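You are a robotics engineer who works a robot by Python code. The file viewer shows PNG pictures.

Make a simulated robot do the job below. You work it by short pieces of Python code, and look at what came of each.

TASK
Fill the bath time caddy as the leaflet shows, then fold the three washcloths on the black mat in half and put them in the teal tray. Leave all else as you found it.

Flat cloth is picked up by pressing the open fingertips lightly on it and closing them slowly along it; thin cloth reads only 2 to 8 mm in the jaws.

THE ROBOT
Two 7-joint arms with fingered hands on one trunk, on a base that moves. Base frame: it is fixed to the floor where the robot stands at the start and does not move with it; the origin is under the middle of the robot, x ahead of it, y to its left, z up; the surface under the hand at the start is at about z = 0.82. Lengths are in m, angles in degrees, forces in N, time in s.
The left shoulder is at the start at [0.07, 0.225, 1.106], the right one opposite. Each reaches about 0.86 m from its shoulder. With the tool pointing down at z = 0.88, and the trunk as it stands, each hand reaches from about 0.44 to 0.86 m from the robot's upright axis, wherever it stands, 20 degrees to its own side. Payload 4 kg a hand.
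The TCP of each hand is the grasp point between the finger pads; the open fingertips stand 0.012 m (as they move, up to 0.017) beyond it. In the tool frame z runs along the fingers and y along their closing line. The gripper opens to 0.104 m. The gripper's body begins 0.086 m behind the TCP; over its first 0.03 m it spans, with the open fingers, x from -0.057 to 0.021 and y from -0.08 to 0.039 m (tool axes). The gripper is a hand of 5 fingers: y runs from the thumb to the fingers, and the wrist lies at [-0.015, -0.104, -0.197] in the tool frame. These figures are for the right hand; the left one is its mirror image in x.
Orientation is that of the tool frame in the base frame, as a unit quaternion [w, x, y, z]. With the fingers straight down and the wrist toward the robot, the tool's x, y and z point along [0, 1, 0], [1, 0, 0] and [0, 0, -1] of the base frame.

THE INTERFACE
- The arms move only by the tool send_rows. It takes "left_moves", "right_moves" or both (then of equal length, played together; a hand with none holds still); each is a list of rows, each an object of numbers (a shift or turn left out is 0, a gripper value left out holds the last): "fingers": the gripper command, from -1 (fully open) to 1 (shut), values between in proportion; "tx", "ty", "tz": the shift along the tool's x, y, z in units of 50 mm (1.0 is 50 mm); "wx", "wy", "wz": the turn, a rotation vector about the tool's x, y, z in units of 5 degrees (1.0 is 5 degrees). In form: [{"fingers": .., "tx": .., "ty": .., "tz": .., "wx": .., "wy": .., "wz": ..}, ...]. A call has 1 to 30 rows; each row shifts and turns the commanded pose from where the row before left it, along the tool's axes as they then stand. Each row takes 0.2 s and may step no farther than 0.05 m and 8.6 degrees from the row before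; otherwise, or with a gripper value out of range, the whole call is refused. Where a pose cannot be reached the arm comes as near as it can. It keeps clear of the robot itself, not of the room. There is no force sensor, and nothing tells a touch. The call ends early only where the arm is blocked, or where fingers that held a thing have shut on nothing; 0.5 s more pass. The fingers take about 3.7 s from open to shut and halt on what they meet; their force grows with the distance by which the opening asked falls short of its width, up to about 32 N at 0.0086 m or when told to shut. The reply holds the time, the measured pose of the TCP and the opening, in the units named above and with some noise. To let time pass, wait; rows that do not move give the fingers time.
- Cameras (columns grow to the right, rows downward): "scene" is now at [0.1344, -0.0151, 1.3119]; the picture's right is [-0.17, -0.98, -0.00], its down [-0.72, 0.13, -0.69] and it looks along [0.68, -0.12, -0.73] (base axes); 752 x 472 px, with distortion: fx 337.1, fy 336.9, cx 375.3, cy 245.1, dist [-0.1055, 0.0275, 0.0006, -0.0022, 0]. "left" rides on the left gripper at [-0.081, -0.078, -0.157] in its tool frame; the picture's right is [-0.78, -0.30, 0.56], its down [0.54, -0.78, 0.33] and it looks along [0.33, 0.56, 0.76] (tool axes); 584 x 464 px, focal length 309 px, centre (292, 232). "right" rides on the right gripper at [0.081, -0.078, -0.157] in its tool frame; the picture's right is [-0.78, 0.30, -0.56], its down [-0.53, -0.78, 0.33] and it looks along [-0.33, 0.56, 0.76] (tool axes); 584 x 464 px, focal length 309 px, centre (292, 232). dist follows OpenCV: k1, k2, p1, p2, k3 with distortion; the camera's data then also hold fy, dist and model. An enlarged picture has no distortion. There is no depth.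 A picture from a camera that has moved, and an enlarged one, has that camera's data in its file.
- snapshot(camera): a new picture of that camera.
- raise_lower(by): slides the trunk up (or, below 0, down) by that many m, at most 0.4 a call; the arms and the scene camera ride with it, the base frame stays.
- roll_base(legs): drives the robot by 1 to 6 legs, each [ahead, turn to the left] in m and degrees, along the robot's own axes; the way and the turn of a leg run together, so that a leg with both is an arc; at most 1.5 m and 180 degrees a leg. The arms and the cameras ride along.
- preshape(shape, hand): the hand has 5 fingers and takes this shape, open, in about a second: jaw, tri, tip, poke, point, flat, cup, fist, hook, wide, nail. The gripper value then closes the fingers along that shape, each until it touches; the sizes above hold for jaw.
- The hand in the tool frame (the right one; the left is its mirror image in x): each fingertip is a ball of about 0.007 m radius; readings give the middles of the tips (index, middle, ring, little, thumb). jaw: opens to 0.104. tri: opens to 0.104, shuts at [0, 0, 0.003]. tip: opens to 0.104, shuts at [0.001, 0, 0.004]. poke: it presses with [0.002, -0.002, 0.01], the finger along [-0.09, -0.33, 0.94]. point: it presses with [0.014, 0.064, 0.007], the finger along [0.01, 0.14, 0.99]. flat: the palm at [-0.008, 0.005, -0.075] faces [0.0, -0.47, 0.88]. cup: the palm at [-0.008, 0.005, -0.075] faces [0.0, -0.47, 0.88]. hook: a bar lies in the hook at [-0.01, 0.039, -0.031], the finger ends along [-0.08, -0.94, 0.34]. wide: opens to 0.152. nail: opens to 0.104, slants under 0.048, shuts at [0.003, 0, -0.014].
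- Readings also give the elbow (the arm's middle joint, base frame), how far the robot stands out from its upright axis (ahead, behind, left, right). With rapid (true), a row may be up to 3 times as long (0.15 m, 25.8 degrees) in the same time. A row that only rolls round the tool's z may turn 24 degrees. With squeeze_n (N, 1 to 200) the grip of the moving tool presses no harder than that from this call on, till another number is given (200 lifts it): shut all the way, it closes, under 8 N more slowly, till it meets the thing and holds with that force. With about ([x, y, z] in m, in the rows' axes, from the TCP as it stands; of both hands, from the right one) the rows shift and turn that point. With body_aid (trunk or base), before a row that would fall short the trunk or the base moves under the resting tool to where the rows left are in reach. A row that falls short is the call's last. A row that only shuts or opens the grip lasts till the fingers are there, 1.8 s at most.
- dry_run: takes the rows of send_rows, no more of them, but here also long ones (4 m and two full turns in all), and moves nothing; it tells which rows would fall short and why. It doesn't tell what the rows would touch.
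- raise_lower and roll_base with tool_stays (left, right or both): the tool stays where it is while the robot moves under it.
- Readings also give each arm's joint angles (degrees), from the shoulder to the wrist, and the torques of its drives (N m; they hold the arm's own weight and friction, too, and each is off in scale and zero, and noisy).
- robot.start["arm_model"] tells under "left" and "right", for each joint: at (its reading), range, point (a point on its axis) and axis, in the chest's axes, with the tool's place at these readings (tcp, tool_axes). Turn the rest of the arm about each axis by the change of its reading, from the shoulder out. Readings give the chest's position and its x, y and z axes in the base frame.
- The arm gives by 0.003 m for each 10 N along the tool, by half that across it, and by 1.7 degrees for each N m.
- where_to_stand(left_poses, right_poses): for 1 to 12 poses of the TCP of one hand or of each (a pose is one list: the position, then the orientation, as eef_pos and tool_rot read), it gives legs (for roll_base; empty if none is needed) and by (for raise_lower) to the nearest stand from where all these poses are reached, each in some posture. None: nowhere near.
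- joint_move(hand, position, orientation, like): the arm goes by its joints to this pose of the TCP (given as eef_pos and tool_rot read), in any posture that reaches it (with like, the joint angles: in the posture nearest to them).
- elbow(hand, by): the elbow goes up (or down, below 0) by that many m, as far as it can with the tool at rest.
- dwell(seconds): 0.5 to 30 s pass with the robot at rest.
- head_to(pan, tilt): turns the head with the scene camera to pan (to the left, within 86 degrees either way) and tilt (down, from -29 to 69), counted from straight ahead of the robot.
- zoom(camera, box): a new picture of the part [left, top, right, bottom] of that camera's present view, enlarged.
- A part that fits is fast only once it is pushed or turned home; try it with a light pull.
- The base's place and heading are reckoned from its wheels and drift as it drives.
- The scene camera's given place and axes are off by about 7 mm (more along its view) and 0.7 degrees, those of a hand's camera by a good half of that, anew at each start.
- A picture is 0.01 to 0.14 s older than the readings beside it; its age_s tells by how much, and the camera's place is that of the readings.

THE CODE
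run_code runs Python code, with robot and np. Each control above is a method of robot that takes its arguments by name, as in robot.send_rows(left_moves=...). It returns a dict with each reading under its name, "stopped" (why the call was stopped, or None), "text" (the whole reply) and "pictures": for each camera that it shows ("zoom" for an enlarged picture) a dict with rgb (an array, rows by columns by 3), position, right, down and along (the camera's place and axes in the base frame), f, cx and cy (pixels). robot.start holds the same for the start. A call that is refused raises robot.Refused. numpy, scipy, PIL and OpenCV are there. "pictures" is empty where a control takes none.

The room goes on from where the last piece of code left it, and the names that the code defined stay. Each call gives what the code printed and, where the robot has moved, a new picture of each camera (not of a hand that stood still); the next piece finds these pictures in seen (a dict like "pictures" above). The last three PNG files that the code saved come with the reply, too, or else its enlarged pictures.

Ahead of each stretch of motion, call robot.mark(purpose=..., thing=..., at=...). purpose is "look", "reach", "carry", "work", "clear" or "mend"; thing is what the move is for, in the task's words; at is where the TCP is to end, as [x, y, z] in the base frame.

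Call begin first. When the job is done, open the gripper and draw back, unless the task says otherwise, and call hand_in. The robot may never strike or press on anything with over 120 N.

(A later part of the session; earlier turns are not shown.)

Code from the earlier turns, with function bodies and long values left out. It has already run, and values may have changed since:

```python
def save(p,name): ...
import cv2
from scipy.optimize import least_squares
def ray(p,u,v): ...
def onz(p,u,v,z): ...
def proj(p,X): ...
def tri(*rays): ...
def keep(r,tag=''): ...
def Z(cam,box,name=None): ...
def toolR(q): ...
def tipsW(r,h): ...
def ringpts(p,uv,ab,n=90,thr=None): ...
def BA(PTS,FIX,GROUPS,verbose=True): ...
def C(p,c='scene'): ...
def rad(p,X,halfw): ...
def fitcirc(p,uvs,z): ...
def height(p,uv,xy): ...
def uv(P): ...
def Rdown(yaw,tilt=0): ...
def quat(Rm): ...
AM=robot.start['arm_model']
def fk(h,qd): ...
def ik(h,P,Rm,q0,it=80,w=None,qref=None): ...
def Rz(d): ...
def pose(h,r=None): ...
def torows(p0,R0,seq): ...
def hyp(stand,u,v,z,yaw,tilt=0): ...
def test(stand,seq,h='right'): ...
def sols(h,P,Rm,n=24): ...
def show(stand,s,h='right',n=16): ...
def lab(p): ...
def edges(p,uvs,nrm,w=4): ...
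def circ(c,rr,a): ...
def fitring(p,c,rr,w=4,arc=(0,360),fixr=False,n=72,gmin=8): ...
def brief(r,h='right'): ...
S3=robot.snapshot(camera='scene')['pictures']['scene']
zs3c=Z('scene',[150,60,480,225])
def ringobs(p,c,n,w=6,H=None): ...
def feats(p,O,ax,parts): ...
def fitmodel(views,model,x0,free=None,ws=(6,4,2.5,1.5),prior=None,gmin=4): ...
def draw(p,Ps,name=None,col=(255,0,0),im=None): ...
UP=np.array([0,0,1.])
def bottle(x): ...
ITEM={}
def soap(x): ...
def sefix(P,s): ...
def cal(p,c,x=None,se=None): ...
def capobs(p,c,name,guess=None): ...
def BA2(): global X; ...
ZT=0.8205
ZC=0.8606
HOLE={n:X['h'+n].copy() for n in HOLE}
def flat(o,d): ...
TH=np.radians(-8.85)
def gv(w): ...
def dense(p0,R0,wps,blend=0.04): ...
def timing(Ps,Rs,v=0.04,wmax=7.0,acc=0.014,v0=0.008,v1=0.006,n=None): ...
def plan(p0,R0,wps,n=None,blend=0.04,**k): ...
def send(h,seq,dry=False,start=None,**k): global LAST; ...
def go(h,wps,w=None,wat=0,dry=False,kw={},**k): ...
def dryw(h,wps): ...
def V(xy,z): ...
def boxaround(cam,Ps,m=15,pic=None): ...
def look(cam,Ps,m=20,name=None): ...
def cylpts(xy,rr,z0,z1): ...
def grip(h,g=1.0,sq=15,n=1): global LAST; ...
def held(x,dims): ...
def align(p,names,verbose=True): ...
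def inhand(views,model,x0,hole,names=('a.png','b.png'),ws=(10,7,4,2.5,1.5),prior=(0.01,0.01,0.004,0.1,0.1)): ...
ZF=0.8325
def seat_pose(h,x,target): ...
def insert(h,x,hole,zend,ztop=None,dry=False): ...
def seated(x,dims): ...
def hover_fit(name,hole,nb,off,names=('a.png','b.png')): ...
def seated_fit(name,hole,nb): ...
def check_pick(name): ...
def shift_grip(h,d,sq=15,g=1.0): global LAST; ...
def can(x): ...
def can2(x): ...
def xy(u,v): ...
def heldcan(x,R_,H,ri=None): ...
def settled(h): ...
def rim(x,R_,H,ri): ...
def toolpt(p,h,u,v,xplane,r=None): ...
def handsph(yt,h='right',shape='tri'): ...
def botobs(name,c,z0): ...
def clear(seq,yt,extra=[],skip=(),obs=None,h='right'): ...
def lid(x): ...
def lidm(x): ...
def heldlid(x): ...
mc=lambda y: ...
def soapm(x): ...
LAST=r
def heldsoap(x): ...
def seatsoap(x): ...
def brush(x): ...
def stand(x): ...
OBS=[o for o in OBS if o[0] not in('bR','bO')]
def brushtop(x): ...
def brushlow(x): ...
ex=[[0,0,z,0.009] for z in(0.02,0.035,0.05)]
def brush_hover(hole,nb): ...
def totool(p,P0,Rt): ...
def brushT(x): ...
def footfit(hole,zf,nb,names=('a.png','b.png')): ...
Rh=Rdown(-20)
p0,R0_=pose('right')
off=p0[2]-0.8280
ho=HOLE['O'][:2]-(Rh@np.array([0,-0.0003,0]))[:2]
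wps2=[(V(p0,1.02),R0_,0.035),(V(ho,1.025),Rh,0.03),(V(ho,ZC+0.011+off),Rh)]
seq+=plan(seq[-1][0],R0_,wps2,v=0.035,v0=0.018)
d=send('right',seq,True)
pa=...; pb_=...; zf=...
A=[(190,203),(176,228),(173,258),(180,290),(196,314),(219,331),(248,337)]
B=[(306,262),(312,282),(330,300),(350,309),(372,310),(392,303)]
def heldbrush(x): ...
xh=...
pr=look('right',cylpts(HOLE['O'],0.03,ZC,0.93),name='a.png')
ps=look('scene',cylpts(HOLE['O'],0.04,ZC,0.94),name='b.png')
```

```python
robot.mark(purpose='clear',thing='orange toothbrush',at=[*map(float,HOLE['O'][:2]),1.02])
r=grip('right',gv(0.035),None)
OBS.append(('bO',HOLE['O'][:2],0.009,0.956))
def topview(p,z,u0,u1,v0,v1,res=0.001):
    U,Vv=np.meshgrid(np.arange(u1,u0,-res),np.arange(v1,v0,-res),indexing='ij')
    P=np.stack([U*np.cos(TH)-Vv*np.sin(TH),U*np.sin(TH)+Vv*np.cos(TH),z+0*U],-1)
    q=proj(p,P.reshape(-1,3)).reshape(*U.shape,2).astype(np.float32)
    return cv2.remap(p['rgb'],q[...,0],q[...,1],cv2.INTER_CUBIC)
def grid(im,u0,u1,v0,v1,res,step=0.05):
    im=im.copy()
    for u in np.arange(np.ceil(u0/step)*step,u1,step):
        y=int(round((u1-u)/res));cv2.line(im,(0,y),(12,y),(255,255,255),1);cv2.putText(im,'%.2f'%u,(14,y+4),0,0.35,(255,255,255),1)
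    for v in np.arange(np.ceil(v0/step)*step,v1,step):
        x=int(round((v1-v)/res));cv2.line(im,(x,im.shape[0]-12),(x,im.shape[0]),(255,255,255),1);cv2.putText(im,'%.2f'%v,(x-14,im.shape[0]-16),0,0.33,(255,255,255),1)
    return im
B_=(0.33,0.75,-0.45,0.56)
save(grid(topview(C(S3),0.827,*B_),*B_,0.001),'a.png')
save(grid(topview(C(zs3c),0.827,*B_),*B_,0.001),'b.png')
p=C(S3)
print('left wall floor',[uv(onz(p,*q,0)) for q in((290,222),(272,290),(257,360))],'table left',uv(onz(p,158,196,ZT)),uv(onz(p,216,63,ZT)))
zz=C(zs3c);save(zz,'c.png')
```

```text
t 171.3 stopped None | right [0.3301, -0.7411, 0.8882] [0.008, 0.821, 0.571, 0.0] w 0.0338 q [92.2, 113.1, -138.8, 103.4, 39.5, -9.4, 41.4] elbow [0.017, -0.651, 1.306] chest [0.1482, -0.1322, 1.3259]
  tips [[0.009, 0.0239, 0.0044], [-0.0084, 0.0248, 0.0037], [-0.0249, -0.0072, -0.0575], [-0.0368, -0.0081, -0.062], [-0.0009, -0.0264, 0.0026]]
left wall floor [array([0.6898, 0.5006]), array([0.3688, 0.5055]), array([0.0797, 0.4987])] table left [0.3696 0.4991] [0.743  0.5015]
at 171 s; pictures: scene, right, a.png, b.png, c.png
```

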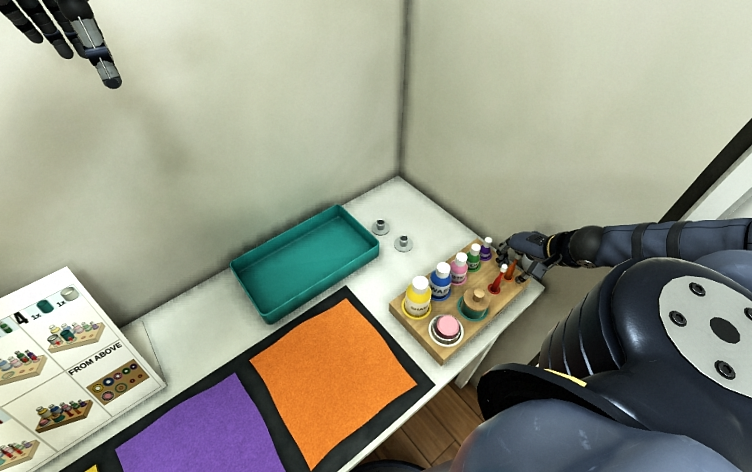

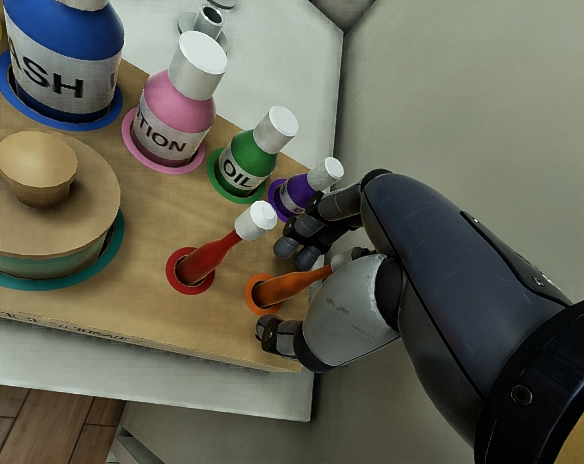

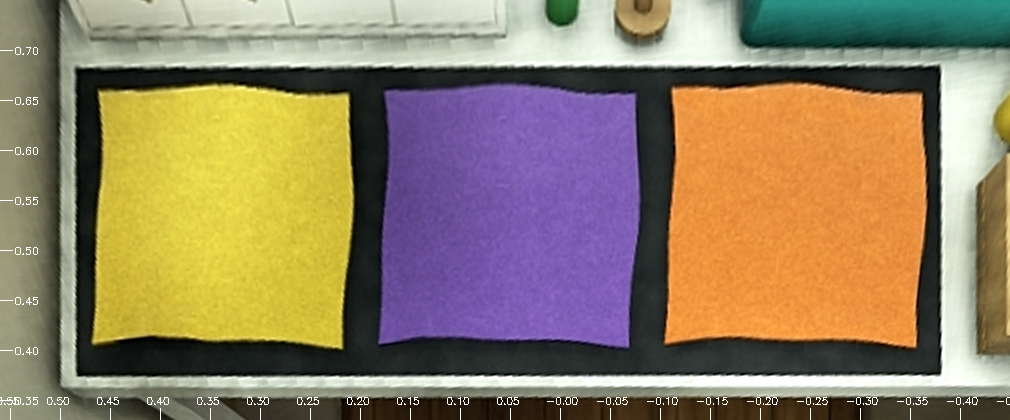

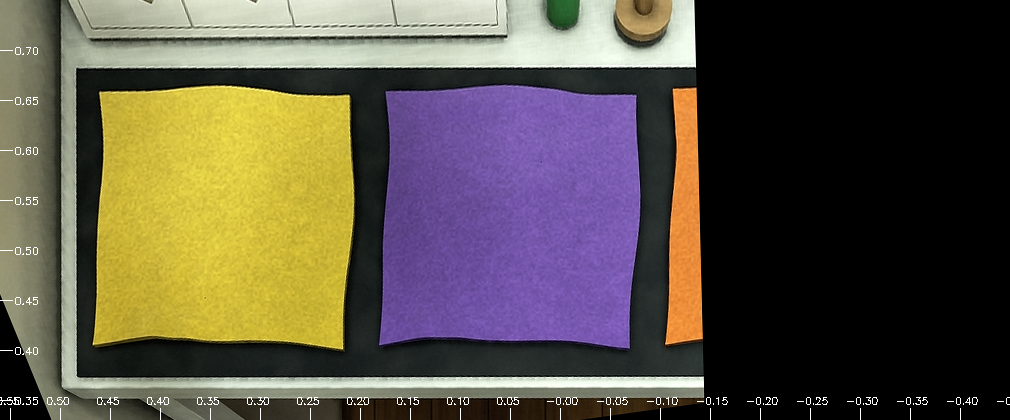

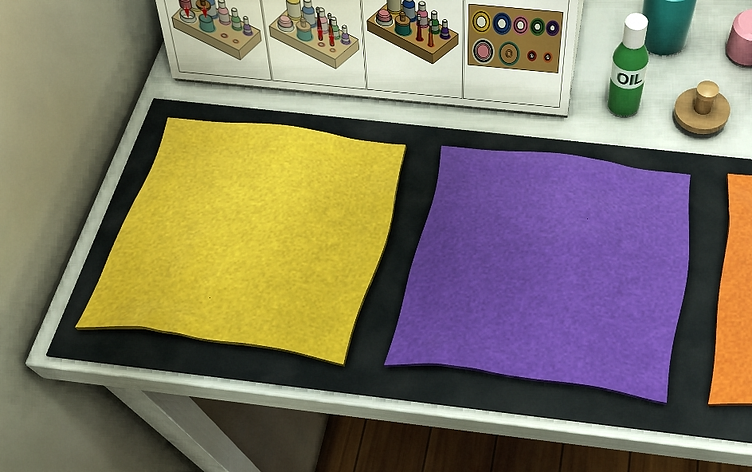

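```python
def bestposture(h,stand,u,v,z,yaw,n=14):
    P,Rm=hyp(stand,u,v,z,yaw);so=sols(h,P-np.array([0,0,1.1062]),Rm,n);rg=np.array(AM[h]['range'])
    so=[a for a in so if a[0][5]<0 and a[0][1]<95]
    W=Rm@np.array([-0.015 if h=='right' else 0.015,-0.104,-0.197])+P-[0,0,1.1062];sh=np.array([0.07,-0.225 if h=='right' else 0.225,0])
    if not so: return 'NONE d=%.3f'%np.linalg.norm(W-sh)
    q,e=max(so,key=lambda a:np.min(np.minimum(a[0]-rg[:,0],rg[:,1]-a[0])[[0,1,2,4,5,6]]))
    E=Rz(stand[2])@e+[stand[0],stand[1],1.1062+stand[3]]
    return 'd=%.3f W=%s q=%s E=%s'%(np.linalg.norm(W-sh),np.round(W,2),np.round(q),np.round(E,2))
dz=0.19
for name,st,vl,vr,yl,yr in(('orange',(0.06,-0.106,0,dz),-0.134,-0.334,-22,14),('purple',(0.07,-0.12,14,dz),0.152,-0.048,-12,24),('yellow',(0.10,-0.12,36,dz),0.428,0.24,0,36)):
    print(name)
    for u in(0.635,0.45):
        print('  L',u,bestposture('left',st,u,vl,0.835,yl));print('  R',u,bestposture('right',st,u,vr,0.835,yr))
st=(0.175,-0.117,-10,dz)
for u,z in((0.85,0.845),(0.74,0.97)):
    print('tray L',bestposture('left',st,u,-0.245,z,-25));print('tray R',bestposture('right',st,u,-0.445,z,10))
print(uv(LAST['robot x, y, heading']),LAST['robot x, y, heading'][2]-np.degrees(TH))
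```

```text
orange
  L 0.635 d=0.530 W=[ 0.48  0.02 -0.26] q=[ 36.   7. -55.  76.  14. -60.  31.] E=[0.33 0.15 1.04]
  R 0.635 d=0.488 W=[ 0.48 -0.27 -0.26] q=[ 45.  46. -73.  88.  36. -42.  41.] E=[ 0.31 -0.56  1.13]
  L 0.45 d=0.403 W=[ 0.3   0.02 -0.26] q=[ 25.  20. -72. 109.   0. -75.  55.] E=[0.27 0.22 1.01]
  R 0.45 d=0.348 W=[ 0.29 -0.27 -0.26] q=[ 23.  64. -70. 122.   8. -49.  66.] E=[ 0.2  -0.62  1.15]
purple
  L 0.635 d=0.529 W=[ 0.53  0.19 -0.26] q=[ 48.  31. -69.  76.  42. -44.  23.] E=[0.26 0.32 1.1 ]
  R 0.635 d=0.492 W=[ 0.47 -0.1  -0.26] q=[ 44.  26. -73.  87.  19. -60.  58.] E=[ 0.43 -0.39  1.08]
  L 0.45 d=0.383 W=[ 0.35  0.23 -0.26] q=[ 20.  50. -57. 114.  22. -50.  37.] E=[0.11 0.37 1.09]
  R 0.45 d=0.381 W=[ 0.29 -0.05 -0.26] q=[ 10.  20. -58. 114.  -9. -78.  52.] E=[ 0.28 -0.4   0.99]
yellow
  L 0.635 NONE d=0.665
  R 0.635 d=0.571 W=[ 0.54 -0.04 -0.26] q=[ 62.  11. -93.  61.  31. -54.  73.] E=[ 0.55 -0.12  1.14]
  L 0.45 d=0.537 W=[ 0.53  0.31 -0.26] q=[ 54.  44. -80.  73.  75. -32.  -9.] E=[0.06 0.4  1.15]
  R 0.45 d=0.510 W=[ 0.39  0.07 -0.26] q=[ 50.   4. -90.  82.  14. -78.  87.] E=[ 0.5  -0.11  1.08]
tray L d=0.610 W=[ 0.59  0.03 -0.25] q=[ 65.   2. -92.  43.  47. -40.  45.] E=[0.58 0.04 1.15]
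tray R d=0.615 W=[ 0.63 -0.26 -0.25] q=[ 65.  22. -87.  40.  81. -31.  -1.] E=[ 0.46 -0.51  1.16]
tray L d=0.481 W=[ 0.48  0.01 -0.13] q=[ 74.  17. -91.  90.  40. -67.  68.] E=[0.6  0.12 1.2 ]
tray R d=0.472 W=[ 0.52 -0.27 -0.13] q=[ 53.  47. -60.  93.  53. -58.  22.] E=[ 0.36 -0.61  1.16]
[ 0.1667 -0.1051] -0.34999999999999964
at 171 s; pictures: none, as the robot has not moved
```

```python
p0,R0_=pose('right')
r=go('right',[(V(p0,1.0),R0_,0.02),(V(p0+[0.015,0.03,0],1.06),Rdown(-14))],v=0.035)
robot.mark(purpose='reach',thing='orange washcloth',at=[*map(float,xy(0.635,-0.334)),0.836])
r=robot.roll_base(legs=[[-0.105,0.0]]);LAST=r;print(r['stopped'],uv(r['robot x, y, heading']),r['robot x, y, heading'])
r=robot.raise_lower(by=-0.04);LAST=r
r=robot.preshape(shape='jaw',hand='right');LAST=r
r=robot.head_to(pan=-14,tilt=54);LAST=r;brief(r);brief(r,'left')
ps=look('scene',np.vstack([cylpts(HOLE[k],0.04,ZC,0.96) for k in 'YVWO']),m=5,name='a.png')
```

```text
t 173.5 stopped None | right [0.3441, -0.7111, 1.0599] [0.002, 0.788, 0.616, -0.002] w 0.0338 q [13.6, 130.6, -71.9, 122.0, 76.1, 8.8, 30.1] elbow [0.099, -0.618, 1.523] chest [0.1476, -0.1325, 1.3265]
  err mm [-1.   0.  -0.1] deg [-0.32  0.04  0.03] rows 8
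None [ 0.0627 -0.1085] [0.0453, -0.1169, -9.0]
t 178.4 stopped None | right [0.2445, -0.6949, 1.0197] [0.002, 0.788, 0.616, -0.002] w 0.1017 q [13.8, 130.4, -72.0, 122.0, 76.7, 8.6, 29.4] elbow [-0.002, -0.603, 1.482] chest [0.047, -0.1168, 1.287]
t 178.4 stopped None | left [0.6014, -0.2602, 1.3555] [0.0, 0.76, 0.649, 0.0] w 0.1037 q [115.8, 4.2, -77.2, 70.7, 75.4, -97.4, 64.3] elbow [0.444, 0.0529, 1.435] chest [0.047, -0.1168, 1.287]
at 178 s; pictures: scene, right, left, a.png
```

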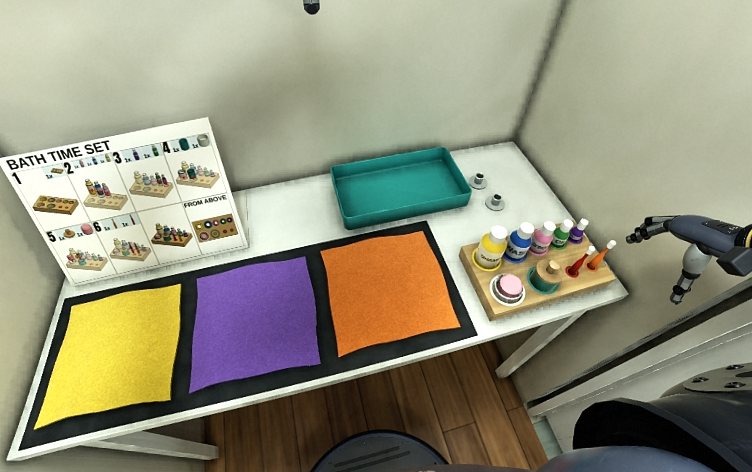

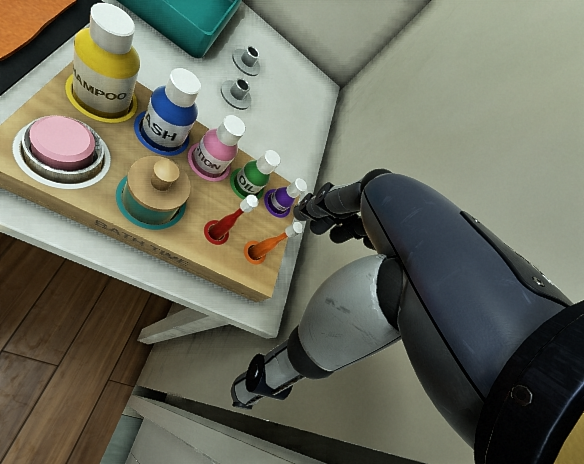

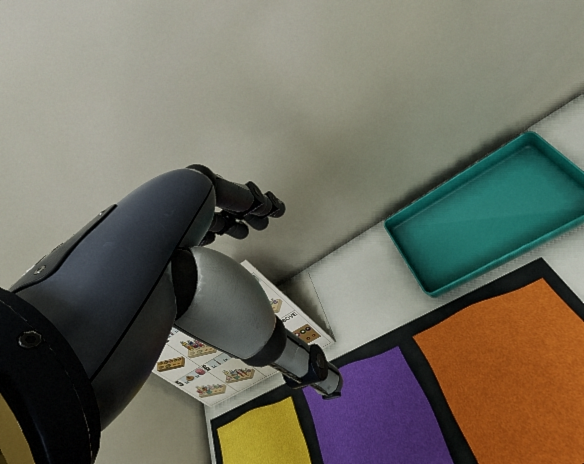

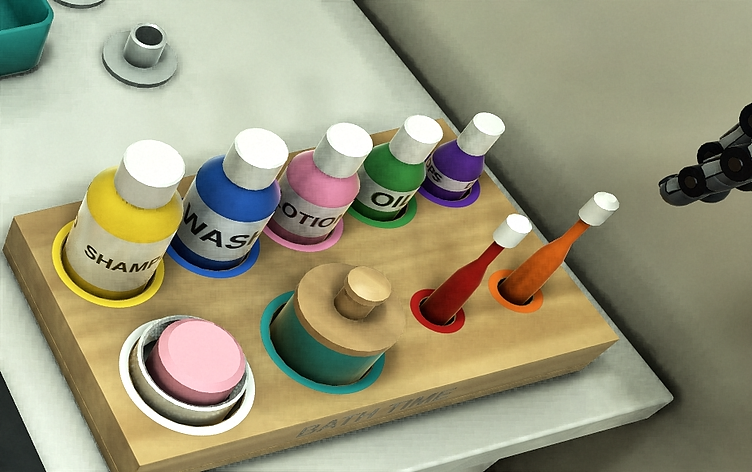

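```python
pa=align(ps,'TWROY');pr=align(look('right',np.vstack([cylpts(HOLE[k],0.04,ZC,0.96) for k in 'YVWO']),m=5),'TWROY')
for n,k in(('yellow','Y'),('blue','B'),('pink','P'),('green','G'),('purple','V')):
    rc,H=ITEM[n][3],ITEM[n][4]
    y,ql=fitmodel([pa,pr],lambda y:(np.array(y),UP,[('arc',rc,0,90,270),('cyl',rc,-0.018,-0.002),('arc',rc,-0.02,-60,60)]),[*HOLE[k][:2],ZF+H],ws=(6,4,2));print(n,np.round((y-V(HOLE[k],ZF+H))*1000,1),round(ql,2))
y,ql=fitmodel([pa,pr],lambda y:heldlid([*y,0,0]),[*HOLE['T'][:2],0.8855],ws=(6,4,2));print('lid',np.round((y-V(HOLE['T'],0.8855))*1000,1),round(ql,2))
for k in 'RO':
    y,ql=fitmodel([pa,pr],lambda y:(np.array(y),UP,[('cyl',0.0061,0.002,0.012),('arc',0.0061,0,-60,60)]),[*HOLE[k][:2],ZF+0.102],ws=(8,6,4,2));print(k,np.round((y-V(HOLE[k],ZF+0.102))*1000,1),round(ql,2))
Sc=C(robot.snapshot(camera='scene')['pictures']['scene'])
zc1=look('scene',[V(xy(u,v),0.825) for u in(0.36,0.92) for v in(-0.53,-0.05)],m=2)
B_=(0.33,0.93,-0.56,0.0)
save(grid(topview(zc1,0.827,*B_),*B_,0.001),'a.png')
def simq(h,seq,q0=None,r=None):
    r=LAST if r is None else r;q=np.array(r[h+'_joint angles']) if q0 is None else q0
    Cp=np.array(r['chest position']);Cr=np.array(r['chest axes']).T
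    for s in seq: q,e,pts=ik(h,Cr.T@(s[0]-Cp),Cr.T@s[1],q)
    return np.round(q),round(e,4),np.round([*uv(Cp+Cr@pts[3]),(Cp+Cr@pts[3])[2]],2)
def Rt2(yaw,tilt=0): return Rdown(yaw+np.degrees(TH),tilt)
def UV(u,v,z): return V(xy(u,v),z)
print(simq('right',plan(*pose('right'),[(UV(0.55,-0.40,1.02),Rt2(5)),(UV(0.63,-0.334,0.9),Rt2(14))])))
print(simq('left',plan(*pose('left'),[(UV(0.63,-0.134,0.9),Rt2(-22))])))
```

```text
ring offs [('T', [-1.4, 0.6], 0.68), ('W', [-1.4, 0.7], 0.82), ('R', [-1.5, 0.7], 0.83), ('O', [-1.6, 0.7], 0.83), ('Y', [-1.5, 0.8], 0.69)]
  ring offs [('T', [-2.1, 1.0], 0.66), ('W', [-2.2, 0.9], 0.79), ('R', [-2.3, 1.1], 0.84), ('O', [-2.3, 1.1], 0.84), ('Y', [-2.3, 1.0], 0.68)]
yellow [-0.6  0.8  0.3] 0.89
blue [-0.2 -1.  -0.8] 0.78
pink [-1.3  1.  -0.7] 0.89
green [ 0.9  1.  -0.9] 0.89
purple [0.3 0.8 0.1] 0.94
lid [-0.7  1.   0.2] 0.81
R [0.2 0.2 0.9] 0.95
O [ 0.7 -1.3  0.7] 0.89
(array([ 50.,  51., -71., 100.,  40., -51.,  42.]), np.float64(0.0001), array([ 0.31, -0.58,  1.15]))
(array([  74.,   18., -102.,   88.,   38.,  -54.,   69.]), np.float64(0.0001), array([0.44, 0.2 , 1.19]))
at 178 s; pictures: a.png
```

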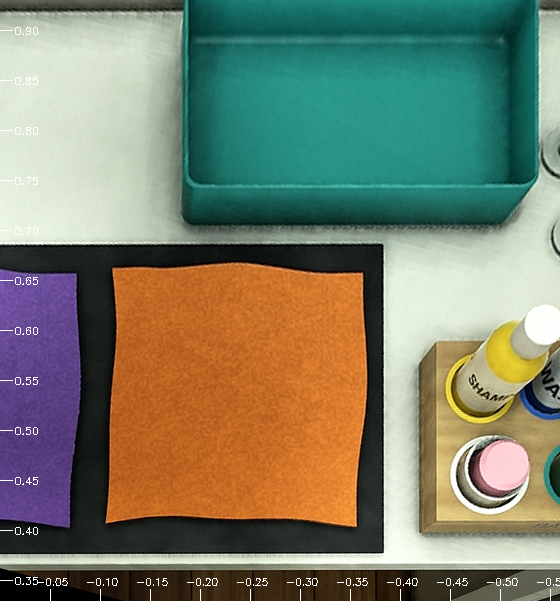

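```python
HH=('left','right')
def send2(sl,sr,dry=False,start=None,quiet=False,**k):
    global LAST
    st=start or {h:pose(h) for h in HH}
    rl=torows(*st['left'],sl);rr=torows(*st['right'],sr)
    if dry:
        t=robot.dry_run(left_moves=rl,right_moves=rr)['text'];return ' | '.join(l for l in t.split('\n') if 'fingertips at' not in l)
    for i in range(0,len(rl),30):
        r=robot.send_rows(left_moves=rl[i:i+30],right_moves=rr[i:i+30],**k);LAST=r
        if r['stopped']: print(r['text']);break
    print('t',r['t'],'stopped',r['stopped'],'chest',r['chest position'],'rows',len(rl))
    for h,s in(('left',sl),('right',sr)):
        p,Rm=pose(h);e=r[h+'_elbow']
        print(' ',h,np.round([*uv(p),p[2]],4),'err',np.round((p-s[-1][0])*1000,1),'w',r[h+'_grip_width'],'q',np.round(r[h+'_joint angles']),'E',np.round([*uv(e),e[2]],2),'tq',r[h+'_joint torques'])
    return r
def plan2(wl,wr,start=None,**k):
    st=start or {h:pose(h) for h in HH}
    n=max(len(plan(*st['left'],wl,**k)),len(plan(*st['right'],wr,**k)))
    return plan(*st['left'],wl,n=n,**k),plan(*st['right'],wr,n=n,**k)
def setw(seqs,i,w):
    for s in seqs: s[i][2]=gv(w) if w>0 else 1.0
RL,RR=Rt2(-19,-1.5),Rt2(15,-1.5)
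gl,gr=(0.627,-0.140),(0.622,-0.336)
sl,sr=plan2([(UV(*gl,0.93),RL,0.06),(UV(*gl,0.846),RL)],[(UV(0.52,-0.42,1.02),Rt2(5),0.06),(UV(*gr,0.96),RR,0.05),(UV(*gr,0.846),RR)],v=0.042)
setw((sl,sr),0,0.042)
print(clear(sr,0.055),len(sl));print(send2(sl,sr,True))
```

```text
{} 16
every row is in reach
at 178 s; pictures: scene
```

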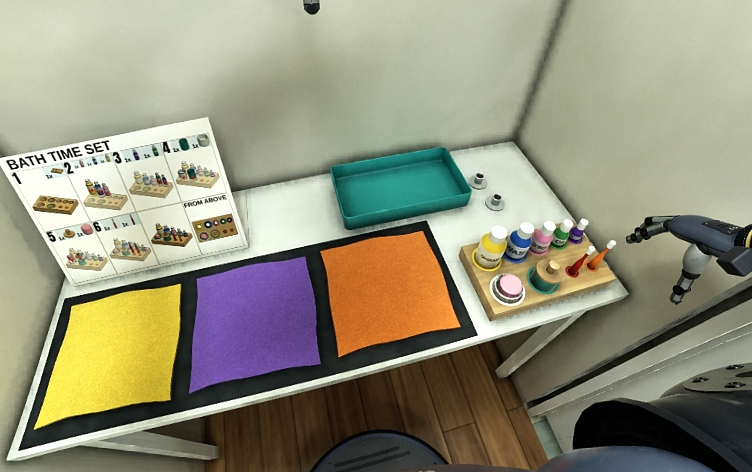

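```python
RL,RR=Rt2(-19,1.5),Rt2(15,1.5)
sl,sr=plan2([(UV(*gl,0.93),RL,0.06),(UV(*gl,0.846),RL)],[(UV(0.52,-0.42,1.02),Rt2(5),0.06),(UV(*gr,0.96),RR,0.05),(UV(*gr,0.846),RR)],v=0.042)
setw((sl,sr),0,0.042)
robot.mark(purpose='reach',thing='orange washcloth',at=[*map(float,xy(*gr)),0.836])
r=send2(sl,sr)
def handzoom(h,name=None,box=(190,170,390,400)): return C(Z(h,box,name),h)
def showtips(h,name):
    p=handzoom(h);T=tipsW(LAST,h);F=T.copy();F[:,2]=0.8275
    im=draw(p,[T]);draw(p,[F],name,col=(0,255,0),im=im);print(h,np.round([[*uv(t),t[2]] for t in T],4).tolist())
showtips('left','a.png');showtips('right','b.png')
```

```text
t 182.1 stopped None chest [0.0471, -0.1166, 1.2861] rows 16
  left [ 0.6265 -0.1393  0.846 ] err [-0.4  0.8  0. ] w 0.0435 q [  68.   15. -105.   83.   29.  -52.   77.] E [0.43 0.18 1.16] tq [14.52, 0.02, 6.05, 1.53, -0.75, 0.22, 0.06]
  right [ 0.621  -0.3355  0.8457] err [-0.9  0.7 -0.3] w 0.0428 q [ 42.  50. -68.  96.  34. -45.  42.] E [ 0.29 -0.57  1.12] tq [11.75, 4.54, 6.33, 3.4, -0.39, 0.46, 0.1]
left [[0.6514, -0.1543, 0.8432], [0.6566, -0.138, 0.8433], [0.6624, -0.1231, 0.847], [0.6694, -0.1097, 0.8596], [0.5996, -0.1298, 0.8426]]
right [[0.6467, -0.322, 0.8421], [0.6527, -0.3396, 0.8425], [0.657, -0.3535, 0.8461], [0.6616, -0.3683, 0.8585], [0.5933, -0.3425, 0.8428]]
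at 182 s; pictures: scene, right, left, a.png, b.png
```

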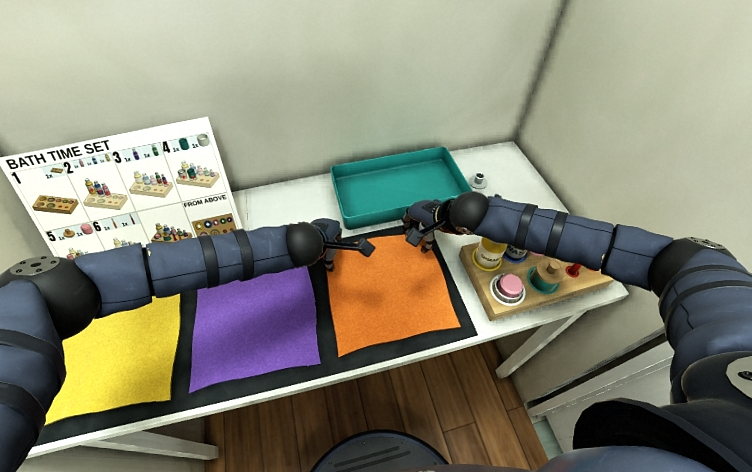

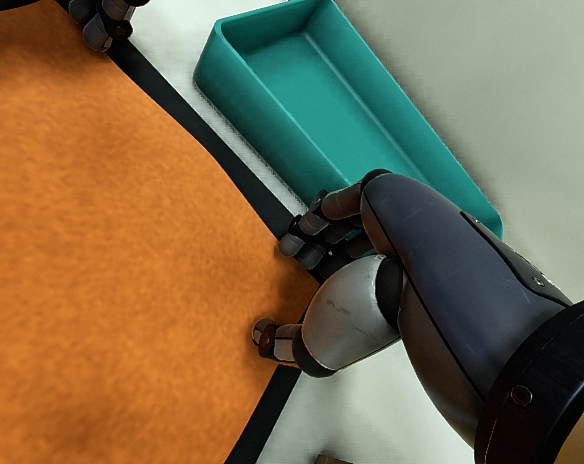

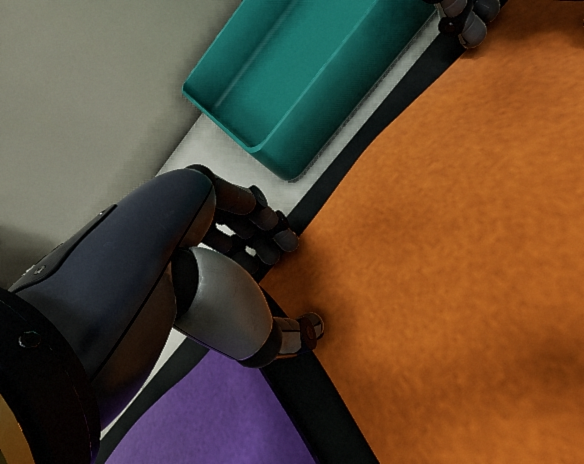

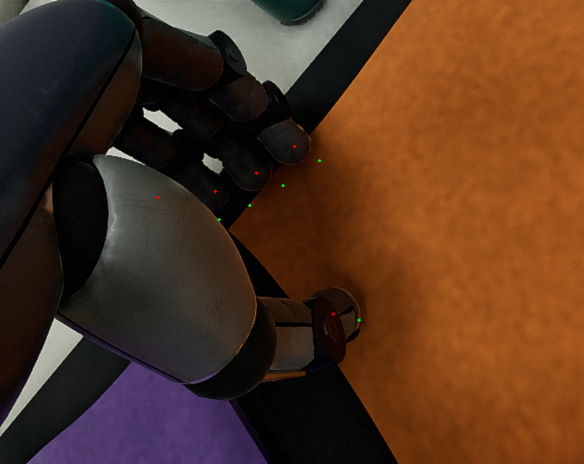

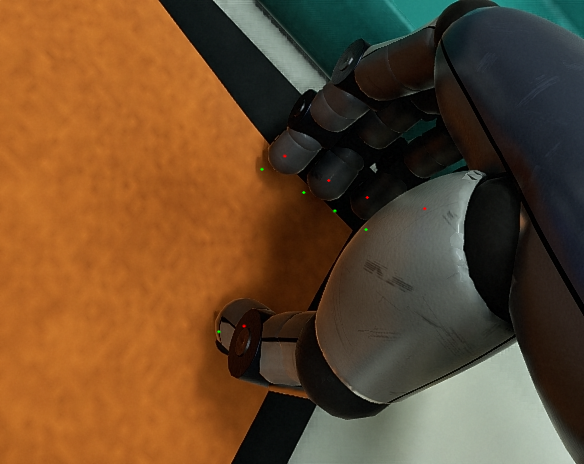

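```python
def dz2(dzs,**k):
    st={h:pose(h) for h in HH};S=[[[st[h][0]+[0,0,d],st[h][1],None] for d in np.cumsum(dzs)] for h in HH]
    return send2(*S,**k)
r=dz2([-0.005,-0.003,-0.002])
showtips('left','a.png');showtips('right','b.png')
```

```text
t 183.2 stopped None chest [0.0461, -0.1161, 1.2862] rows 3
  left [ 0.6268 -0.1394  0.8379] err [ 0.3 -0.2  1.9] w 0.0435 q [  67.   14. -105.   81.   29.  -52.   77.] E [0.43 0.18 1.16] tq [13.76, -0.25, 4.97, 0.99, -0.29, 0.26, -0.06]
  right [ 0.6212 -0.3357  0.8378] err [ 0.2 -0.3  2.1] w 0.0428 q [ 41.  49. -68.  94.  33. -44.  42.] E [ 0.29 -0.57  1.12] tq [11.06, 4.0, 4.96, 2.63, -0.05, 0.23, -0.02]
left [[0.6525, -0.1544, 0.8354], [0.6569, -0.1382, 0.8352], [0.6628, -0.1233, 0.8389], [0.6698, -0.1098, 0.8515], [0.5985, -0.1296, 0.834]]
right [[0.647, -0.3223, 0.8341], [0.6529, -0.3399, 0.8346], [0.6573, -0.3538, 0.8382], [0.6617, -0.3686, 0.8507], [0.5936, -0.3427, 0.8349]]
at 183 s; pictures: scene, right, left, a.png, b.png
```

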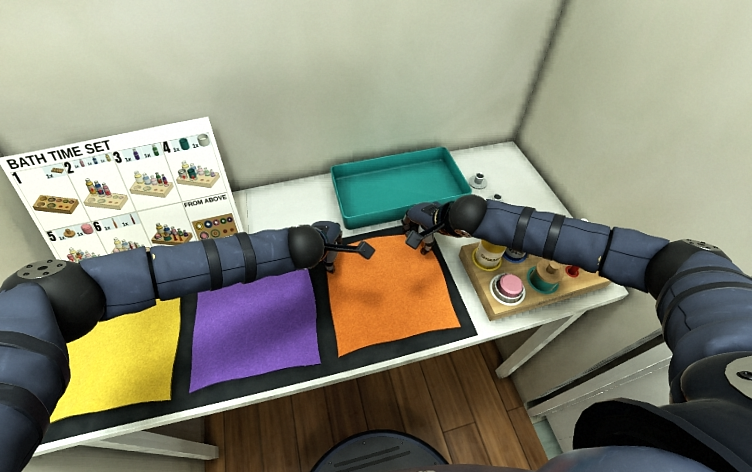

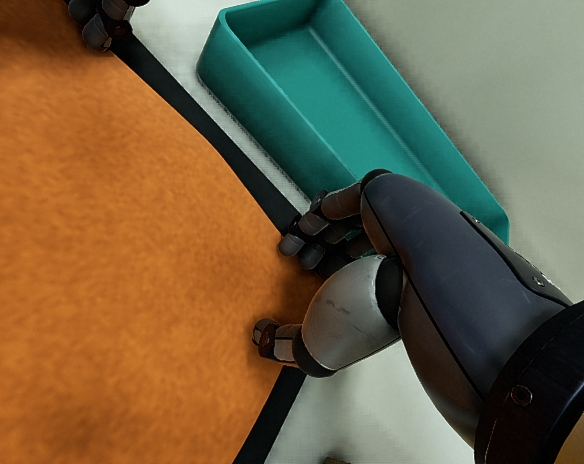

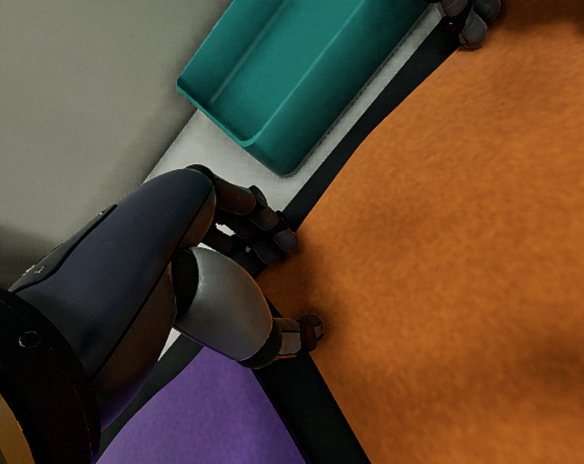

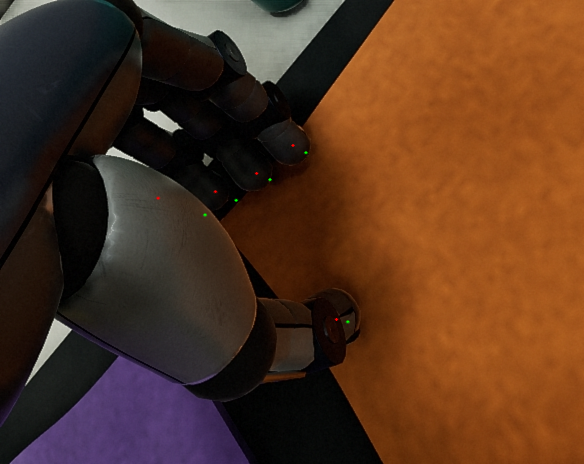

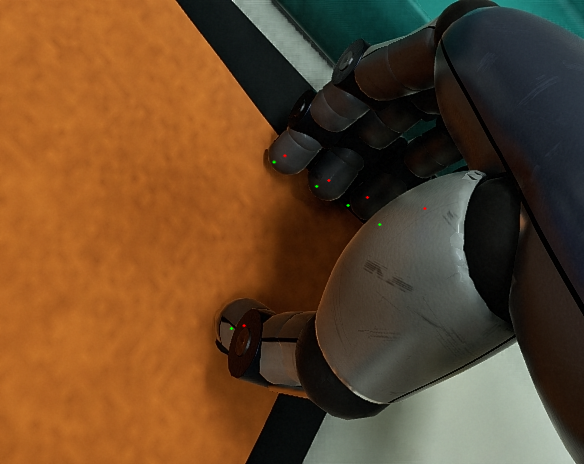

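```python
def fing2(ws,sq=None):
    global LAST
    rows=[dict(fingers=gv(w) if w>0 else 1.0) for w in ws];kw={} if sq is None else dict(squeeze_n=sq)
    r=robot.send_rows(left_moves=rows,right_moves=rows,**kw);LAST=r;print('t',r['t'],r['stopped'])
    for h in HH: p=pose(h)[0];print(' ',h,np.round([*uv(p),p[2]],4),'w',r[h+'_grip_width'],r[h+'_fingertips'])
    return r
r=fing2([0.036,0.030,0.024,0.018,0.012,0],20)
handzoom('left','a.png');handzoom('right','b.png');zc=look('scene',[UV(u,v,0.83) for u in(0.5,0.7) for v in(-0.39,-0.08)],m=5,name='c.png')
```

```text
t 185.3 None
  left [ 0.6265 -0.139   0.8364] w 0.0068 [[-0.0068, 0.0089, 0.0032], [0.0109, 0.0089, 0.0022], [0.027, 0.0067, 0.001], [0.0431, 0.0087, -0.0113], [0.0, -0.0021, 0.0]]
  right [ 0.622  -0.3356  0.8379] w 0.0103 [[0.0065, 0.0118, 0.0044], [-0.0096, 0.0119, 0.0027], [-0.0273, 0.0073, -0.0003], [-0.0432, 0.0101, -0.0117], [0.0017, -0.0022, -0.0012]]
at 185 s; pictures: scene, right, left, a.png, b.png, c.png
```

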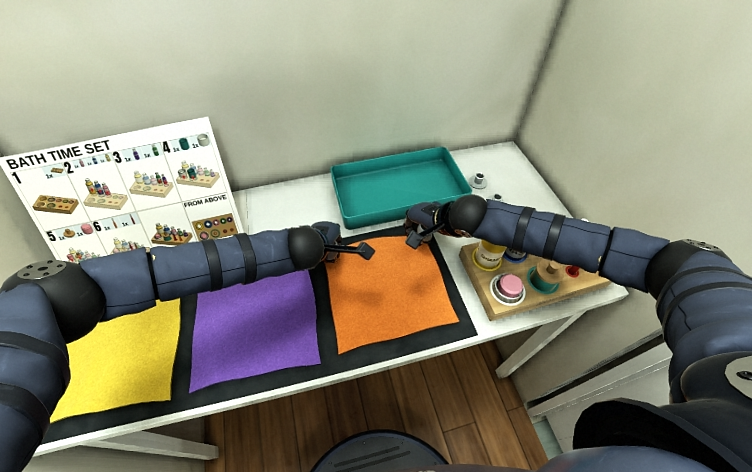

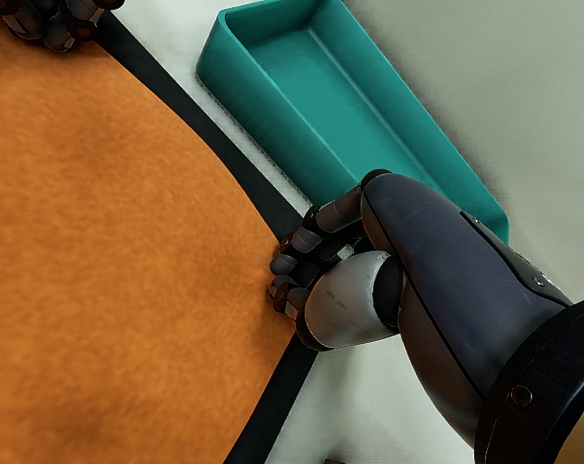

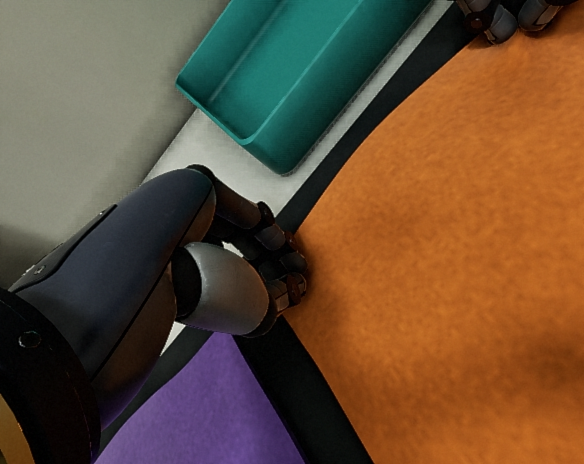

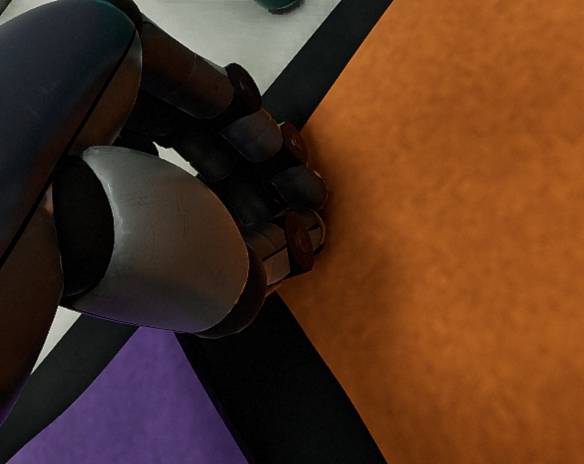

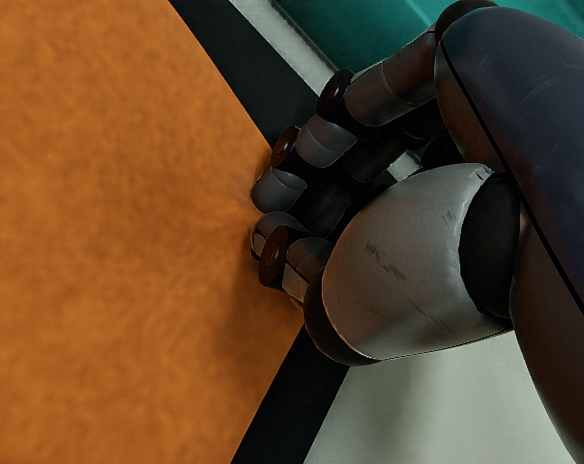

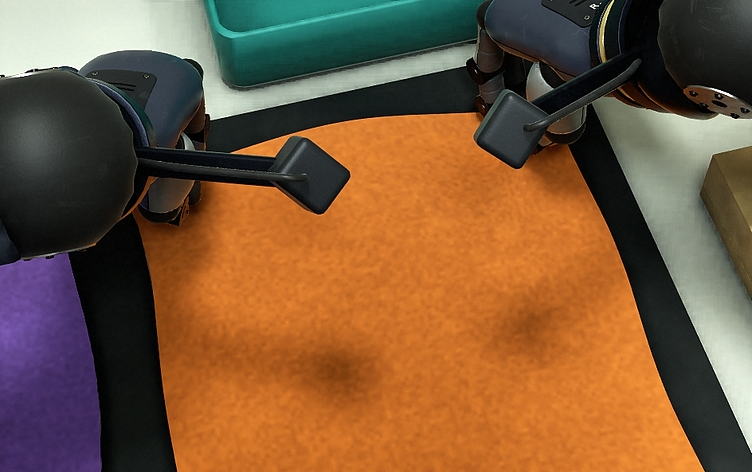

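```python
def cur(h): p,Rm=pose(h);return np.array([*uv(p),p[2]]),Rm
def rel2(path,**k):
    """path: list of (du,dv,dz) offsets from the present pose, one row each"""
    S=[]
    for h in HH:
        c,Rm=cur(h);S.append([[UV(*(c+np.array(d))),Rm,None] for d in path])
    return send2(*S,**k)
robot.mark(purpose='work',thing='orange washcloth',at=[*map(float,xy(0.44,-0.336)),0.848])
r=rel2([(0,0,0.006),(-0.002,0,0.016),(-0.006,0,0.028),(-0.012,0,0.04)])
handzoom('left','a.png',(150,130,430,430));handzoom('right','b.png',(150,130,430,430));zc=look('scene',[UV(u,v,0.83) for u in(0.38,0.72) for v in(-0.39,-0.08)],m=5,name='c.png')
```

```text
t: 186.5
left_eef_pos: [0.5898, -0.2323, 0.8674]
left_tool_rot: [0.011, 0.855, 0.518, 0.009]
left_grip_width: 0.0
left_shape: jaw
left_fingertips: [[-0.0045, 0.004, 0.0038], [0.0113, 0.0015, 0.0039], [0.0273, 0.0023, -0.0007], [0.0409, 0.0037, -0.0119], [0.0012, -0.0056, 0.0038]]
left_joint angles: [70.0, 16.0, -104.2, 87.3, 30.3, -55.4, 77.6]
left_joint torques: [14.98, -0.55, 5.75, 1.49, -0.58, 0.19, 0.03]
left_elbow: [0.46, 0.119, 1.172]
right_eef_pos: [0.5545, -0.4259, 0.8678]
right_tool_rot: [0.009, 0.67, 0.742, 0.011]
right_grip_width: 0.0055
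right_shape: jaw
right_fingertips: [[0.0069, 0.0088, 0.0026], [-0.0111, 0.0092, 0.003], [-0.0271, 0.0042, -0.0001], [-0.0435, 0.0066, -0.0115], [0.0025, 0.0018, -0.0023]]
right_joint angles: [42.4, 51.7, -67.2, 100.1, 34.2, -47.5, 42.5]
right_joint torques: [12.45, 3.78, 6.17, 2.86, -0.25, 0.61, 0.02]
right_elbow: [0.193, -0.618, 1.131]
left joints allow a turn about the tool's z of: [40.0, -100.0]
right joints allow a turn about the tool's z of: [100.0, -180.0]
trunk travel left (down, up): [-0.782, 0.158]
robot x, y, heading: [0.0455, -0.1169, -8.9]
stands out: [0.6, 0.27, 0.37, 0.55]
chest position: [0.0468, -0.1164, 1.287]
chest axes: [[0.9876, -0.1571, 0.0], [0.1571, 0.9876, 0.0], [0.0, 0.0, 1.0]]
head pan, tilt: [-13.9, 54.0]
stopped in row 4 (left hand): the held thing left the tool; the commanded pose is now the measured one
t 186.5 stopped stopped in row 4 (left hand): the held thing left the tool; the commanded pose is now the measured one chest [0.0468, -0.1164, 1.287] rows 4
  left [ 0.6185 -0.1388  0.8674] err [ 4.  -0.4 -9. ] w 0.0 q [  70.   16. -104.   87.   30.  -55.   78.] E [0.44 0.19 1.17] tq [14.98, -0.55, 5.75, 1.49, -0.58, 0.19, 0.03]
  right [ 0.6134 -0.3355  0.8678] err [  3.4  -0.4 -10.1] w 0.0055 q [ 42.  52. -67. 100.  34. -48.  42.] E [ 0.29 -0.58  1.13] tq [12.45, 3.78, 6.17, 2.86, -0.25, 0.61, 0.02]
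at 187 s; pictures: scene, right, left, a.png, b.png, c.png
```

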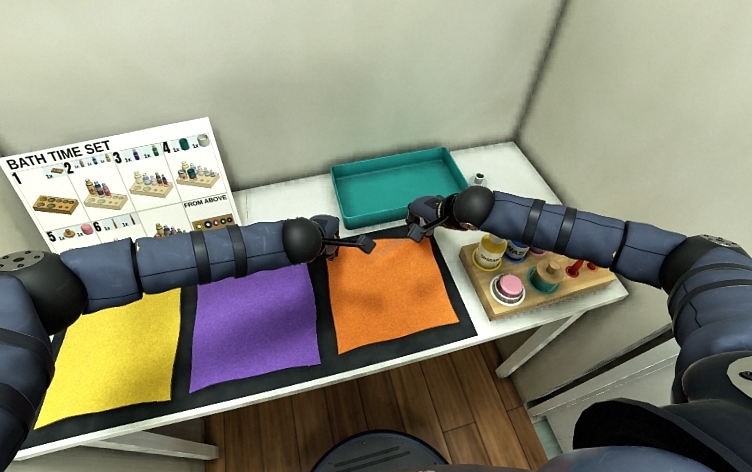

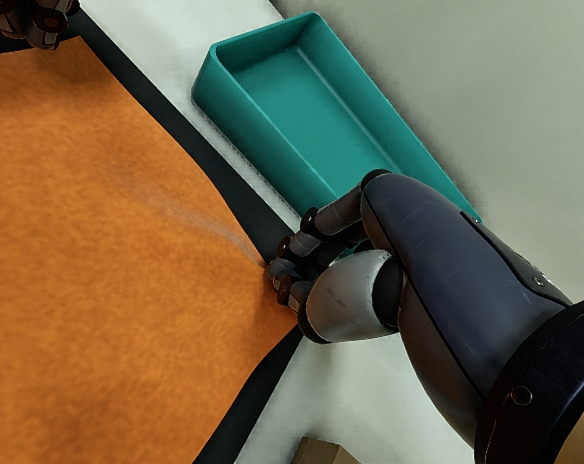

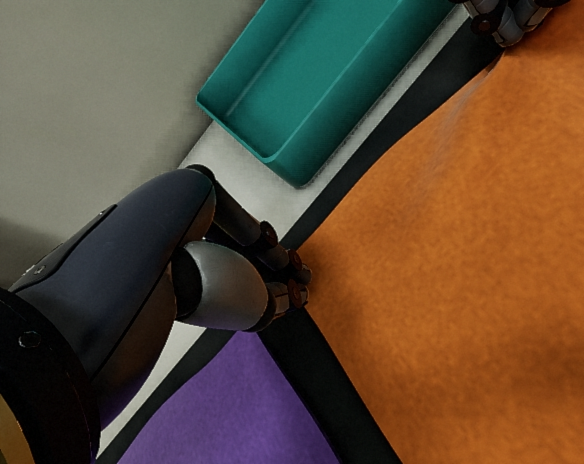

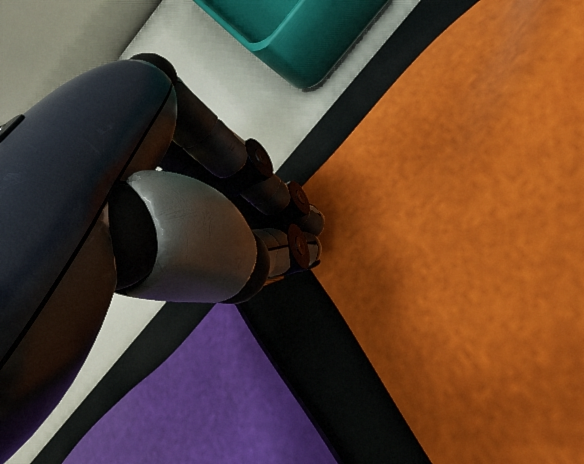

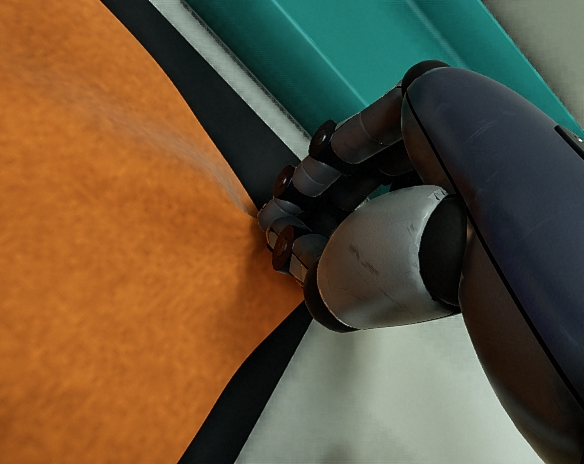

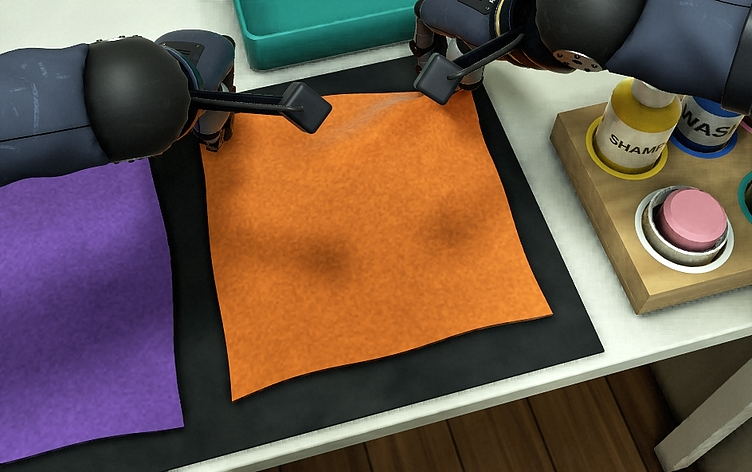

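```python
pl1=look('left',[pose('right')[0]+[a,b,c] for a in(-0.04,0.04) for b in(-0.04,0.04) for c in(-0.045,0.03)],m=2,name='a.png')
pr1=C(Z('right',[0,0,160,127],'b.png'),'right')
B_=(0.36,0.72,-0.42,-0.05)
save(grid(topview(zc,0.828,*B_,res=0.0006),*B_,0.0006),'c.png')
Rn=C(robot.snapshot(camera='right')['pictures']['right'],'right');print('left corner',uv(onz(Rn,80,36,0.828)))
```

```text
left corner [ 0.6657 -0.1205]
at 191 s; pictures: a.png, b.png, c.png
```

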